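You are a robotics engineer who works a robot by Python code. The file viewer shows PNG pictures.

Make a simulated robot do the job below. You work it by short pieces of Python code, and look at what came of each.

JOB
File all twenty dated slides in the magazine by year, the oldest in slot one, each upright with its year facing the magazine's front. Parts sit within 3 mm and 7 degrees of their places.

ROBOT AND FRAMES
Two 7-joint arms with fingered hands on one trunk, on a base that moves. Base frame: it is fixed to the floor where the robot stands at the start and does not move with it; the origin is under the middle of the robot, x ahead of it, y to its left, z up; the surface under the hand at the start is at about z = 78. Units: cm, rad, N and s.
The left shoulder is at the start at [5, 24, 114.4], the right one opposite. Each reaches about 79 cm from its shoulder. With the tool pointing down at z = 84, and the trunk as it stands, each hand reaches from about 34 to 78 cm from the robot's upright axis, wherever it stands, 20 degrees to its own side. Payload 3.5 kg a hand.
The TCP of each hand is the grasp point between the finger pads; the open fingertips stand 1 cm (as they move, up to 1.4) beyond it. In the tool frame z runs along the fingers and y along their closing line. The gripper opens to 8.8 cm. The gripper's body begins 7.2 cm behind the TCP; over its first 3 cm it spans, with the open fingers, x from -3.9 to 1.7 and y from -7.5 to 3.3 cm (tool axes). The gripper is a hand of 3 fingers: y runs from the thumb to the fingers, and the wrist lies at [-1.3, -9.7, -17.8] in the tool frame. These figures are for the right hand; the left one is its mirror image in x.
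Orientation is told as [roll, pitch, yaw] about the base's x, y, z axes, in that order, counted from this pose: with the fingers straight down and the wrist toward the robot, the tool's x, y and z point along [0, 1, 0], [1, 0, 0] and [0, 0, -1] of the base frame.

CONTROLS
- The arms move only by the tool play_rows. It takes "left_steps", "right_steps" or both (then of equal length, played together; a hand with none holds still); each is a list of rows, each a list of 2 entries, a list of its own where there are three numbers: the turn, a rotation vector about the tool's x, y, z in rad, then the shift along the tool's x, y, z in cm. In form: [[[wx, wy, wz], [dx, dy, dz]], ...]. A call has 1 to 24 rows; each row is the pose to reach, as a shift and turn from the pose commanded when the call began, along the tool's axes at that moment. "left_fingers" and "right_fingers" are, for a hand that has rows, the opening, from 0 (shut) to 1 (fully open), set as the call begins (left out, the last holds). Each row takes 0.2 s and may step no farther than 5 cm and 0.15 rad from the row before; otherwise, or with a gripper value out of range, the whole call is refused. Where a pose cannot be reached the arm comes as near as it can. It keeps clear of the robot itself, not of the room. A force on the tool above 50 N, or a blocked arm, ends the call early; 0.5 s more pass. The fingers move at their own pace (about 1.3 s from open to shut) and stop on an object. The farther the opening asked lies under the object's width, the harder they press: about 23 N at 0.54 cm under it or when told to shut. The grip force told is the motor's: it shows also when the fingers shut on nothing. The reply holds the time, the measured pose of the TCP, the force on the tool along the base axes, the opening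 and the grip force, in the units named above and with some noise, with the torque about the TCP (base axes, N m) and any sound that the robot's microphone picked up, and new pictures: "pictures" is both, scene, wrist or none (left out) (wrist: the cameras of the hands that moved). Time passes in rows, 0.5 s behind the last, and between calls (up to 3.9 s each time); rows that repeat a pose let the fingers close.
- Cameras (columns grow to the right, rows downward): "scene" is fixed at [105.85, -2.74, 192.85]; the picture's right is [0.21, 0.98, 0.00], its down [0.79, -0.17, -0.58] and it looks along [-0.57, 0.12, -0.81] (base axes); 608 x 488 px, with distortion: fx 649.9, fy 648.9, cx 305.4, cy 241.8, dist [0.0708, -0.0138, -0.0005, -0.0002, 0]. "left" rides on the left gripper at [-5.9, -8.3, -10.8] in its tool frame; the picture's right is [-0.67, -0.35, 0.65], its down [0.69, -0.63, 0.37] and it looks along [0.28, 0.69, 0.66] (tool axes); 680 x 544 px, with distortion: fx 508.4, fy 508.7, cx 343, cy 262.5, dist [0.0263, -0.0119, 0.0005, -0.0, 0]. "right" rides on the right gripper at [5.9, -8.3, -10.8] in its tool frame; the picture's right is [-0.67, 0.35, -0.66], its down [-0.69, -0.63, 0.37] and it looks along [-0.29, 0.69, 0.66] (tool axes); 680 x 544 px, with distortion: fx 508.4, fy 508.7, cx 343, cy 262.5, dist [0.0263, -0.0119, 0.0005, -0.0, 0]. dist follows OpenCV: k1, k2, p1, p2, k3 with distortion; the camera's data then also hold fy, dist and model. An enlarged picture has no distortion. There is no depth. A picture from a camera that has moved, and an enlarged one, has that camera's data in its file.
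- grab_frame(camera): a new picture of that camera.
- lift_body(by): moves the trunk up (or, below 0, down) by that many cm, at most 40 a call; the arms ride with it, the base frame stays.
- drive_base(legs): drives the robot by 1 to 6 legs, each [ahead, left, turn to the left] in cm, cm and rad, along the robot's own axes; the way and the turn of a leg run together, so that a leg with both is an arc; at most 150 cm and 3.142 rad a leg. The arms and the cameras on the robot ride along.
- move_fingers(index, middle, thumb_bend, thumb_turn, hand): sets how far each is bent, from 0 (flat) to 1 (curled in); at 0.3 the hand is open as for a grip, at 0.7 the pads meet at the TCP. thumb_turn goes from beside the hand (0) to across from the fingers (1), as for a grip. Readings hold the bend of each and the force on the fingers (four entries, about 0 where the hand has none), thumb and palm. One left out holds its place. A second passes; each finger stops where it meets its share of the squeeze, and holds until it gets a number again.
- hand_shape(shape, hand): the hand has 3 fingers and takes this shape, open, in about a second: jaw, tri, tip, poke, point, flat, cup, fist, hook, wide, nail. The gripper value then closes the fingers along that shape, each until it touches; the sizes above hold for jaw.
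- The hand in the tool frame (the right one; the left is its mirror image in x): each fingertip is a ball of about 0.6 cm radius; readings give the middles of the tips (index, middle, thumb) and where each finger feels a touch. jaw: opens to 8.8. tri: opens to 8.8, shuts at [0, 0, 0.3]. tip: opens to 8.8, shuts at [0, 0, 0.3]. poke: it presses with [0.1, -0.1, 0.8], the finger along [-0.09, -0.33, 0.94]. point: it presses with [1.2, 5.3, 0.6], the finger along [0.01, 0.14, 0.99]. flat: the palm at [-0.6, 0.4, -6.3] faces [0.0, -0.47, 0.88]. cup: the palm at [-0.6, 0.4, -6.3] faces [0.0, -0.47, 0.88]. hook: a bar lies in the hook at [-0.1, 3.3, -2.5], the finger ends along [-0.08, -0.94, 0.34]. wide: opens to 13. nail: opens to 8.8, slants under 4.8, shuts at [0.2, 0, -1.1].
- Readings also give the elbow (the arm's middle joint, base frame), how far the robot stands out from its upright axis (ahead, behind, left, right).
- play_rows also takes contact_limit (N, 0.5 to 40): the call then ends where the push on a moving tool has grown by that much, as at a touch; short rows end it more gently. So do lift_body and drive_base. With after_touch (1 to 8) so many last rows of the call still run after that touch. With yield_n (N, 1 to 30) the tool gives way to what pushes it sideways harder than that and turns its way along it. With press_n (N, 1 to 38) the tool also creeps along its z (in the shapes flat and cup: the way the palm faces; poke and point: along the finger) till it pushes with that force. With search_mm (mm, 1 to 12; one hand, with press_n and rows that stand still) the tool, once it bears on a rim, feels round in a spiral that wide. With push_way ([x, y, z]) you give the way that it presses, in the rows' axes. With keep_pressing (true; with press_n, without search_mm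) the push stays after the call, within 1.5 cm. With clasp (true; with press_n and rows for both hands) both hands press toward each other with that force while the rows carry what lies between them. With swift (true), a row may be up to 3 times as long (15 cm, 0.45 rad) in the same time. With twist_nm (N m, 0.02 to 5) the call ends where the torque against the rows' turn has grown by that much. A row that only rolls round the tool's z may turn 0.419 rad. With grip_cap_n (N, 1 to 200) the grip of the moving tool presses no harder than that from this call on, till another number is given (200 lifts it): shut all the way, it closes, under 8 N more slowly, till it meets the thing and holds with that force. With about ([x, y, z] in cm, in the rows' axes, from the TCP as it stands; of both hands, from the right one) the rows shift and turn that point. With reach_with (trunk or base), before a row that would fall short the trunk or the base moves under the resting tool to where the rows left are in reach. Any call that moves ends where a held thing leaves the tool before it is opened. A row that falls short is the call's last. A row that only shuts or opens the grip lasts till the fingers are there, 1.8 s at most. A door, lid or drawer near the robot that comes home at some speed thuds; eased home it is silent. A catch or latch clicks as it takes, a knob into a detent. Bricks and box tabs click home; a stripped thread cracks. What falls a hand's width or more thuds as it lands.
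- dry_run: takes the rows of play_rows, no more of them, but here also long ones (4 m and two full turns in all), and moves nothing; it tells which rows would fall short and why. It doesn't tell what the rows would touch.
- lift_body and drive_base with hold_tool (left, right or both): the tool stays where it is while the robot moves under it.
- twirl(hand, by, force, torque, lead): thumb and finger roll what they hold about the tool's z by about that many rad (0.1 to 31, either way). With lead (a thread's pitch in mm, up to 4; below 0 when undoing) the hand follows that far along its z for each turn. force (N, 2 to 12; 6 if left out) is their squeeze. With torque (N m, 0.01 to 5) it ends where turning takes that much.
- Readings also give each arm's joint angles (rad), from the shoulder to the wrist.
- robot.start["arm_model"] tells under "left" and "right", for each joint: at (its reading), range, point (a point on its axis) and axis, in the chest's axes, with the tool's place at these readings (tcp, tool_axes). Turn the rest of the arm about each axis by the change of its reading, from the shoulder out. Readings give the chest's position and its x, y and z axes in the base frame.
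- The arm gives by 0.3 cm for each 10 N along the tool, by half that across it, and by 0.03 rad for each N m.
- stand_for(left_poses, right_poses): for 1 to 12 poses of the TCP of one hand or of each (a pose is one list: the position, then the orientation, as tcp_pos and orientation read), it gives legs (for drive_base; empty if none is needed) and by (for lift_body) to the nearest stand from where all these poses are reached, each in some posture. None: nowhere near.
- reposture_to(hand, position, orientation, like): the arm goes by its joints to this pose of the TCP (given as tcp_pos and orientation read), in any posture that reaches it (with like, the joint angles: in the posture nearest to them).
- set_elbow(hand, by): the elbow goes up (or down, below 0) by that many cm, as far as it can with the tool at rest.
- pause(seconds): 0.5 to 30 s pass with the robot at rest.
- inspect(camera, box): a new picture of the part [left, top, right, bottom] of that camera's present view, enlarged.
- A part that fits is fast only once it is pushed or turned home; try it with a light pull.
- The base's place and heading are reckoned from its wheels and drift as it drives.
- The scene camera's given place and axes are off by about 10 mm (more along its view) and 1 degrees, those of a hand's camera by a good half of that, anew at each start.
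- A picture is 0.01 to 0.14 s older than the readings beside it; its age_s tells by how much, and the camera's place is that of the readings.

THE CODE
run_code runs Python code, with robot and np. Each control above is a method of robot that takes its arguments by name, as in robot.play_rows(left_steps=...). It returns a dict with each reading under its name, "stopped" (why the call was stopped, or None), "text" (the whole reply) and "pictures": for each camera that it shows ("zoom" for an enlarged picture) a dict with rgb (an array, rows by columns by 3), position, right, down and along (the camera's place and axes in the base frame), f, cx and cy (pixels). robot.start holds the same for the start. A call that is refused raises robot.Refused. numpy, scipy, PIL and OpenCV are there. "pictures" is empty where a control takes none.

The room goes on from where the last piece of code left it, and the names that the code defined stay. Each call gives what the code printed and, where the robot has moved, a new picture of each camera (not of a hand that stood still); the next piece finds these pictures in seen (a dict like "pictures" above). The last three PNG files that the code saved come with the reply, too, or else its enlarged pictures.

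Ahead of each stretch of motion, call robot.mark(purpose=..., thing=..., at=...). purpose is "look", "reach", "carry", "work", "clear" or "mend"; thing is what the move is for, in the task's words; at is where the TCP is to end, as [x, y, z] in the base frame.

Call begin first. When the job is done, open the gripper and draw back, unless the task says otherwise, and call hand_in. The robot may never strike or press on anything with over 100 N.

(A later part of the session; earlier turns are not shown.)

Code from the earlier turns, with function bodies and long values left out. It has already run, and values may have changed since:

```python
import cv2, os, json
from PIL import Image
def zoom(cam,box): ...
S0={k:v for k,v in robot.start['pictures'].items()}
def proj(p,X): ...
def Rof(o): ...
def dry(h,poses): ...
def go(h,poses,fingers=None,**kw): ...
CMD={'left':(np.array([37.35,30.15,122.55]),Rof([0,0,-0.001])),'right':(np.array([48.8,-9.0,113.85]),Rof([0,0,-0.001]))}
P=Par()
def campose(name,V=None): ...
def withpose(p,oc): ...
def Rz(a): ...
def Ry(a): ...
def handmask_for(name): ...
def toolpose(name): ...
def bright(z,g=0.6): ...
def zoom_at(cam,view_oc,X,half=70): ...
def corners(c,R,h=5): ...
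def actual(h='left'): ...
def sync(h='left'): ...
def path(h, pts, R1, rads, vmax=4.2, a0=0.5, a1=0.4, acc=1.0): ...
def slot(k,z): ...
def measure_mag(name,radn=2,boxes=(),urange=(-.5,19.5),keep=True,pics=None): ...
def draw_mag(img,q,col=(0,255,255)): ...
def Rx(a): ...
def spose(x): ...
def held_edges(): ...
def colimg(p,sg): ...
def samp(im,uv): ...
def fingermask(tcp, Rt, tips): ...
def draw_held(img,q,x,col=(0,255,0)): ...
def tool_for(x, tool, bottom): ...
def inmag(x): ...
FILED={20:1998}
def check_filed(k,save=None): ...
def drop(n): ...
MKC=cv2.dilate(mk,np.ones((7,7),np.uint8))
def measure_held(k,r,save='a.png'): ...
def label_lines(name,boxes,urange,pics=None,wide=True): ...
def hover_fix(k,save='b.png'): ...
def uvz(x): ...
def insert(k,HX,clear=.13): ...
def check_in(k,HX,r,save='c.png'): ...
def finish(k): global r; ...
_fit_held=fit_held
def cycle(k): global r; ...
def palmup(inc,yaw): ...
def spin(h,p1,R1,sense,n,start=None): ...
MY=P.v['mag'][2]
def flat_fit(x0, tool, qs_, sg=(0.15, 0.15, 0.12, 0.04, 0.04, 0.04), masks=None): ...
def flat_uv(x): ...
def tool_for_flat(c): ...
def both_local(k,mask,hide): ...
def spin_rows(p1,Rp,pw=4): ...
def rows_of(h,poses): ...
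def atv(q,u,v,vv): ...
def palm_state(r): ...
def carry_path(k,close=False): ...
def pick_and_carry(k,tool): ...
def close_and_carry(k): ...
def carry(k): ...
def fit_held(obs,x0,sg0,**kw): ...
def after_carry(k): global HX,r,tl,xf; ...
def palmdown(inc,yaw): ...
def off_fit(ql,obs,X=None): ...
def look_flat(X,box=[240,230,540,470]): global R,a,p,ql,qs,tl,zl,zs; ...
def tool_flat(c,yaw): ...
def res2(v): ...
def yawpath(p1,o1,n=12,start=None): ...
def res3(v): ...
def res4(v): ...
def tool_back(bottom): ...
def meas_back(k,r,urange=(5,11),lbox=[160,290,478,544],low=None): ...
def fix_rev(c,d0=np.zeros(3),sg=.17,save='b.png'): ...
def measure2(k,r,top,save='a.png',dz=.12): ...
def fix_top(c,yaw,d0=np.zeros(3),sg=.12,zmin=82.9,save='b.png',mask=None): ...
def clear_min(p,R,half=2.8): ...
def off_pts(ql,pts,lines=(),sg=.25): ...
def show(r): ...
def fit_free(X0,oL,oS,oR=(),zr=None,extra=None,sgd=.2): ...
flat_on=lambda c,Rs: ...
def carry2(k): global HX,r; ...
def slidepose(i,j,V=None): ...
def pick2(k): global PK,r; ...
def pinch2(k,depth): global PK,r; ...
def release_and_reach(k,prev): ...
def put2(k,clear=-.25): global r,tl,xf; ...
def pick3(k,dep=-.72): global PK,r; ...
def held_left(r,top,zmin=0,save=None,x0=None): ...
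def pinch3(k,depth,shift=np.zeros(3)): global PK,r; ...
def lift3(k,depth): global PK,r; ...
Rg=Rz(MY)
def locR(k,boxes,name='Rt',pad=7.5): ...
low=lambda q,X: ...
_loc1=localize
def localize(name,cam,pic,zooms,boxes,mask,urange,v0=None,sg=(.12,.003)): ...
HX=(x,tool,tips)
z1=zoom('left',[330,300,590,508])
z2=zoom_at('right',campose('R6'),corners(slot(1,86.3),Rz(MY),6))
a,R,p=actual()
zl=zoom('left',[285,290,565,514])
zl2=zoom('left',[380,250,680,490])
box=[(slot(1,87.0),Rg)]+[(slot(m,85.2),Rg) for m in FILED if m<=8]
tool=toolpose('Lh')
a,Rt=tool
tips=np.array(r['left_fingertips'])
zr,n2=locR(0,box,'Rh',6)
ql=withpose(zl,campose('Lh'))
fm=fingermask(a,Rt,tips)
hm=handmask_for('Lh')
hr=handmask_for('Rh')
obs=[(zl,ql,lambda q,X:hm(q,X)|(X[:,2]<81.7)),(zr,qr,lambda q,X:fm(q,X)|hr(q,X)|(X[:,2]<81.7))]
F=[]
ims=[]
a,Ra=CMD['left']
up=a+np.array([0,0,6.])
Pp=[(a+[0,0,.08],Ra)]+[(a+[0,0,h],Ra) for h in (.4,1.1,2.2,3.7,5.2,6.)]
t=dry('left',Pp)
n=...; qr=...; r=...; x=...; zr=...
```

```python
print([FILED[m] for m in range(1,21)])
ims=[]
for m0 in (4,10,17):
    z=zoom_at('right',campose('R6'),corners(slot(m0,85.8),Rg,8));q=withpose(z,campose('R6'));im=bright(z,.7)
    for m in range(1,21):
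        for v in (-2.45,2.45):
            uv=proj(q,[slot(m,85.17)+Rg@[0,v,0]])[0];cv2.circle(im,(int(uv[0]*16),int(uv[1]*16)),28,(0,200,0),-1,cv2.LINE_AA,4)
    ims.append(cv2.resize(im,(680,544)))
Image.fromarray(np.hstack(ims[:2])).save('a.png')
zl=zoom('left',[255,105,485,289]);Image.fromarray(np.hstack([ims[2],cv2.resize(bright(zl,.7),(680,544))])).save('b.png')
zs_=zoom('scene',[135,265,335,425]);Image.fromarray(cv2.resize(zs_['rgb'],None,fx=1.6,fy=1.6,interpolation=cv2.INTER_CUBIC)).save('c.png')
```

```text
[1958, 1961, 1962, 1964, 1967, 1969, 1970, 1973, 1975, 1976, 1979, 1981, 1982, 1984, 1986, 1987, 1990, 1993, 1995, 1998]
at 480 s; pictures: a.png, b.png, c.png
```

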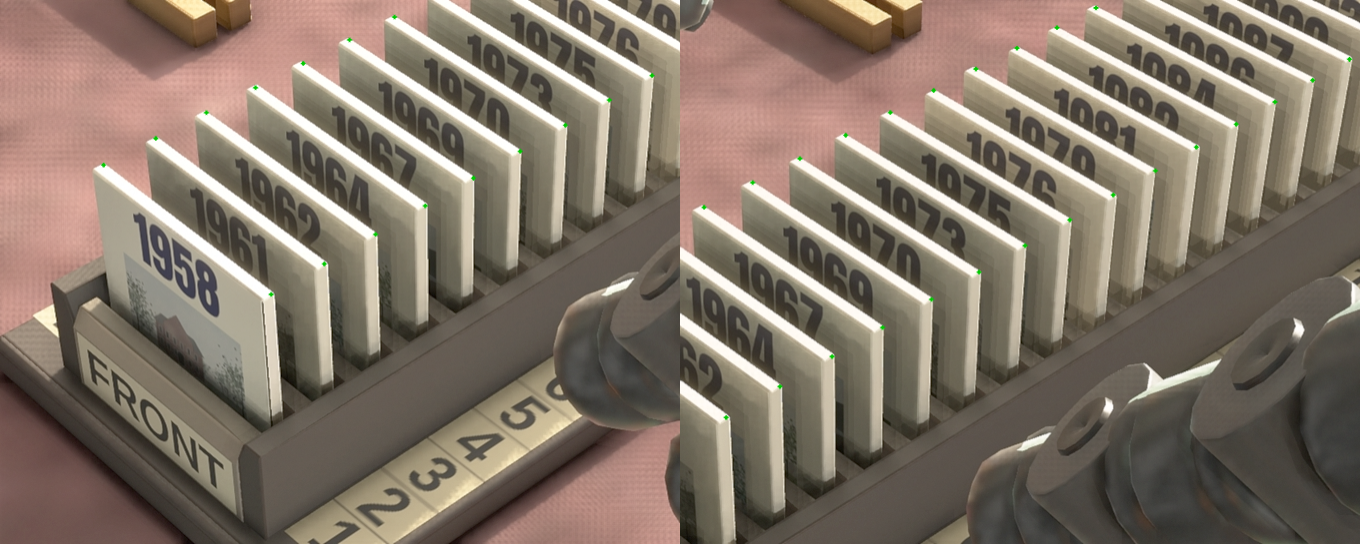

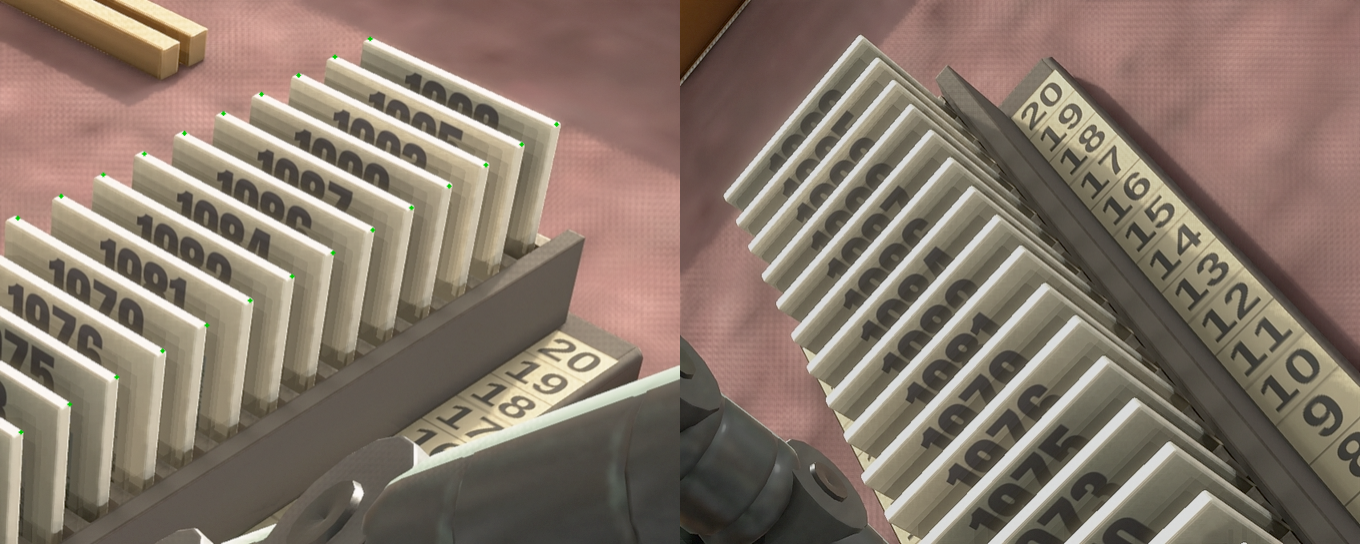

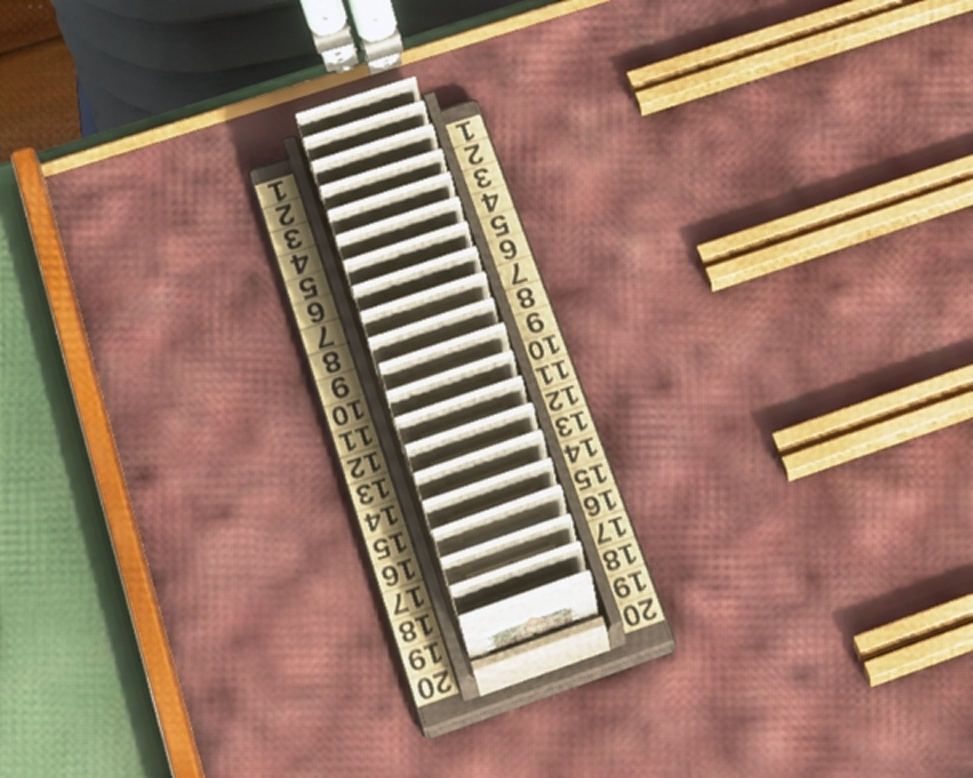

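```python
a,Ra=CMD['left'];end=np.array([37.,16.,101.])
Pp=path('left',[a+[0,0,5.],end],Rof([0,0,.2]),[(2.5,3.5)],a0=.5)
t=dry('left',Pp);print(len(Pp),t)
if 'every row' in t:
    robot.mark(purpose='clear',thing='magazine',at=end.tolist())
    r=go('left',Pp,fingers=1.0,grip_cap_n=200);print(r['stopped'],r['left_tcp_pos'],r['left_opening'] if 'left_opening' in r else '',[l for l in r['text'].split('\n') if 'sound' in l or 'hear' in l or 'open' in l])
    z=zoom_at('right',campose('R6'),np.vstack([corners(slot(1,85.5),Rg,6),corners(slot(20,85.5),Rg,6)]));Image.fromarray(bright(z,.7)).save('a.png')
    Image.fromarray(np.hstack([S0['scene']['rgb'],robot.grab_frame(camera='scene')['pictures']['scene']['rgb']])).save('b.png')
```

```text
11 every row is in reach
left fingertips at the last pose, as now bent (base frame): [[39.0, 15.7, 100.6], [38.7, 17.1, 100.6], [35.1, 15.4, 100.7]]
None [37.06, 15.9, 101.0]  []
at 482 s; pictures: scene, left, a.png, b.png
```

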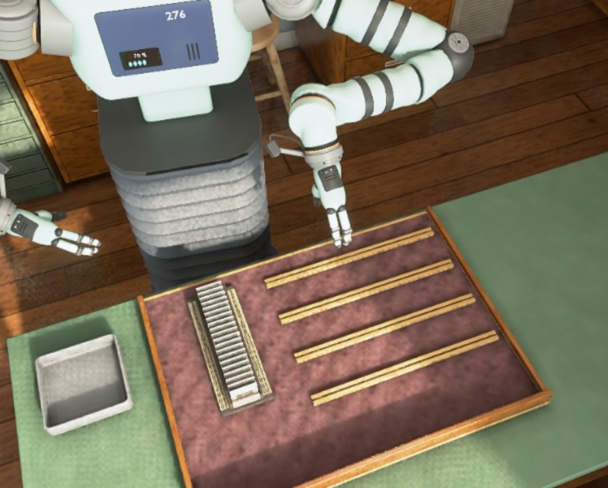

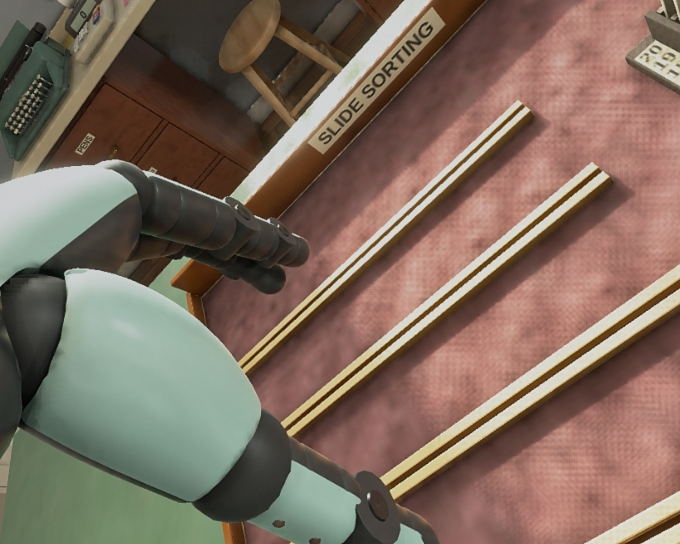

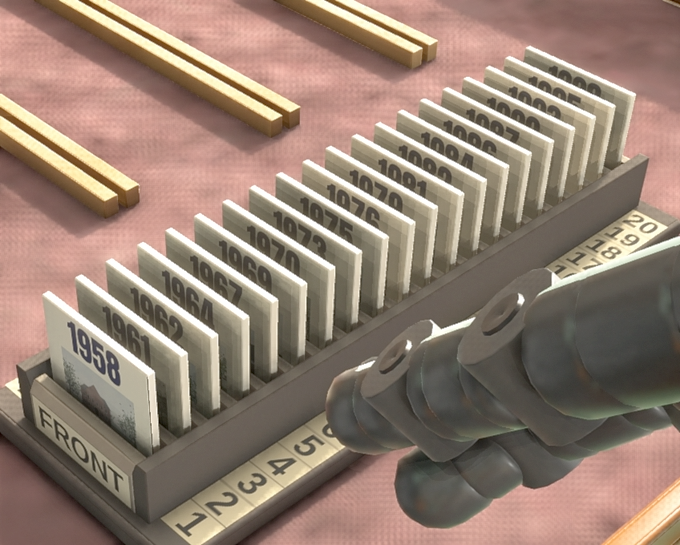

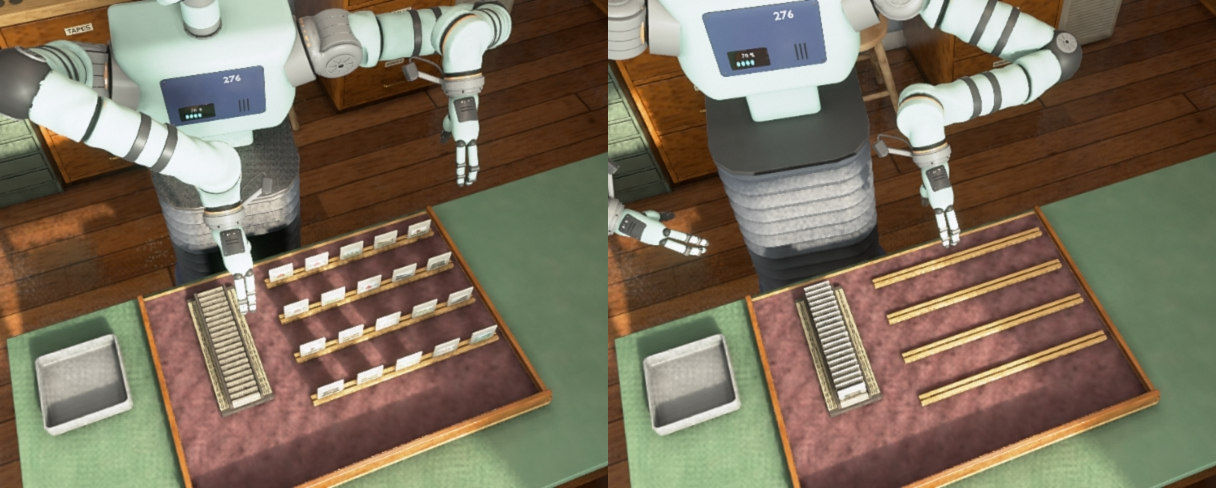

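Request:
hand_in()

```text
Handed in.
```

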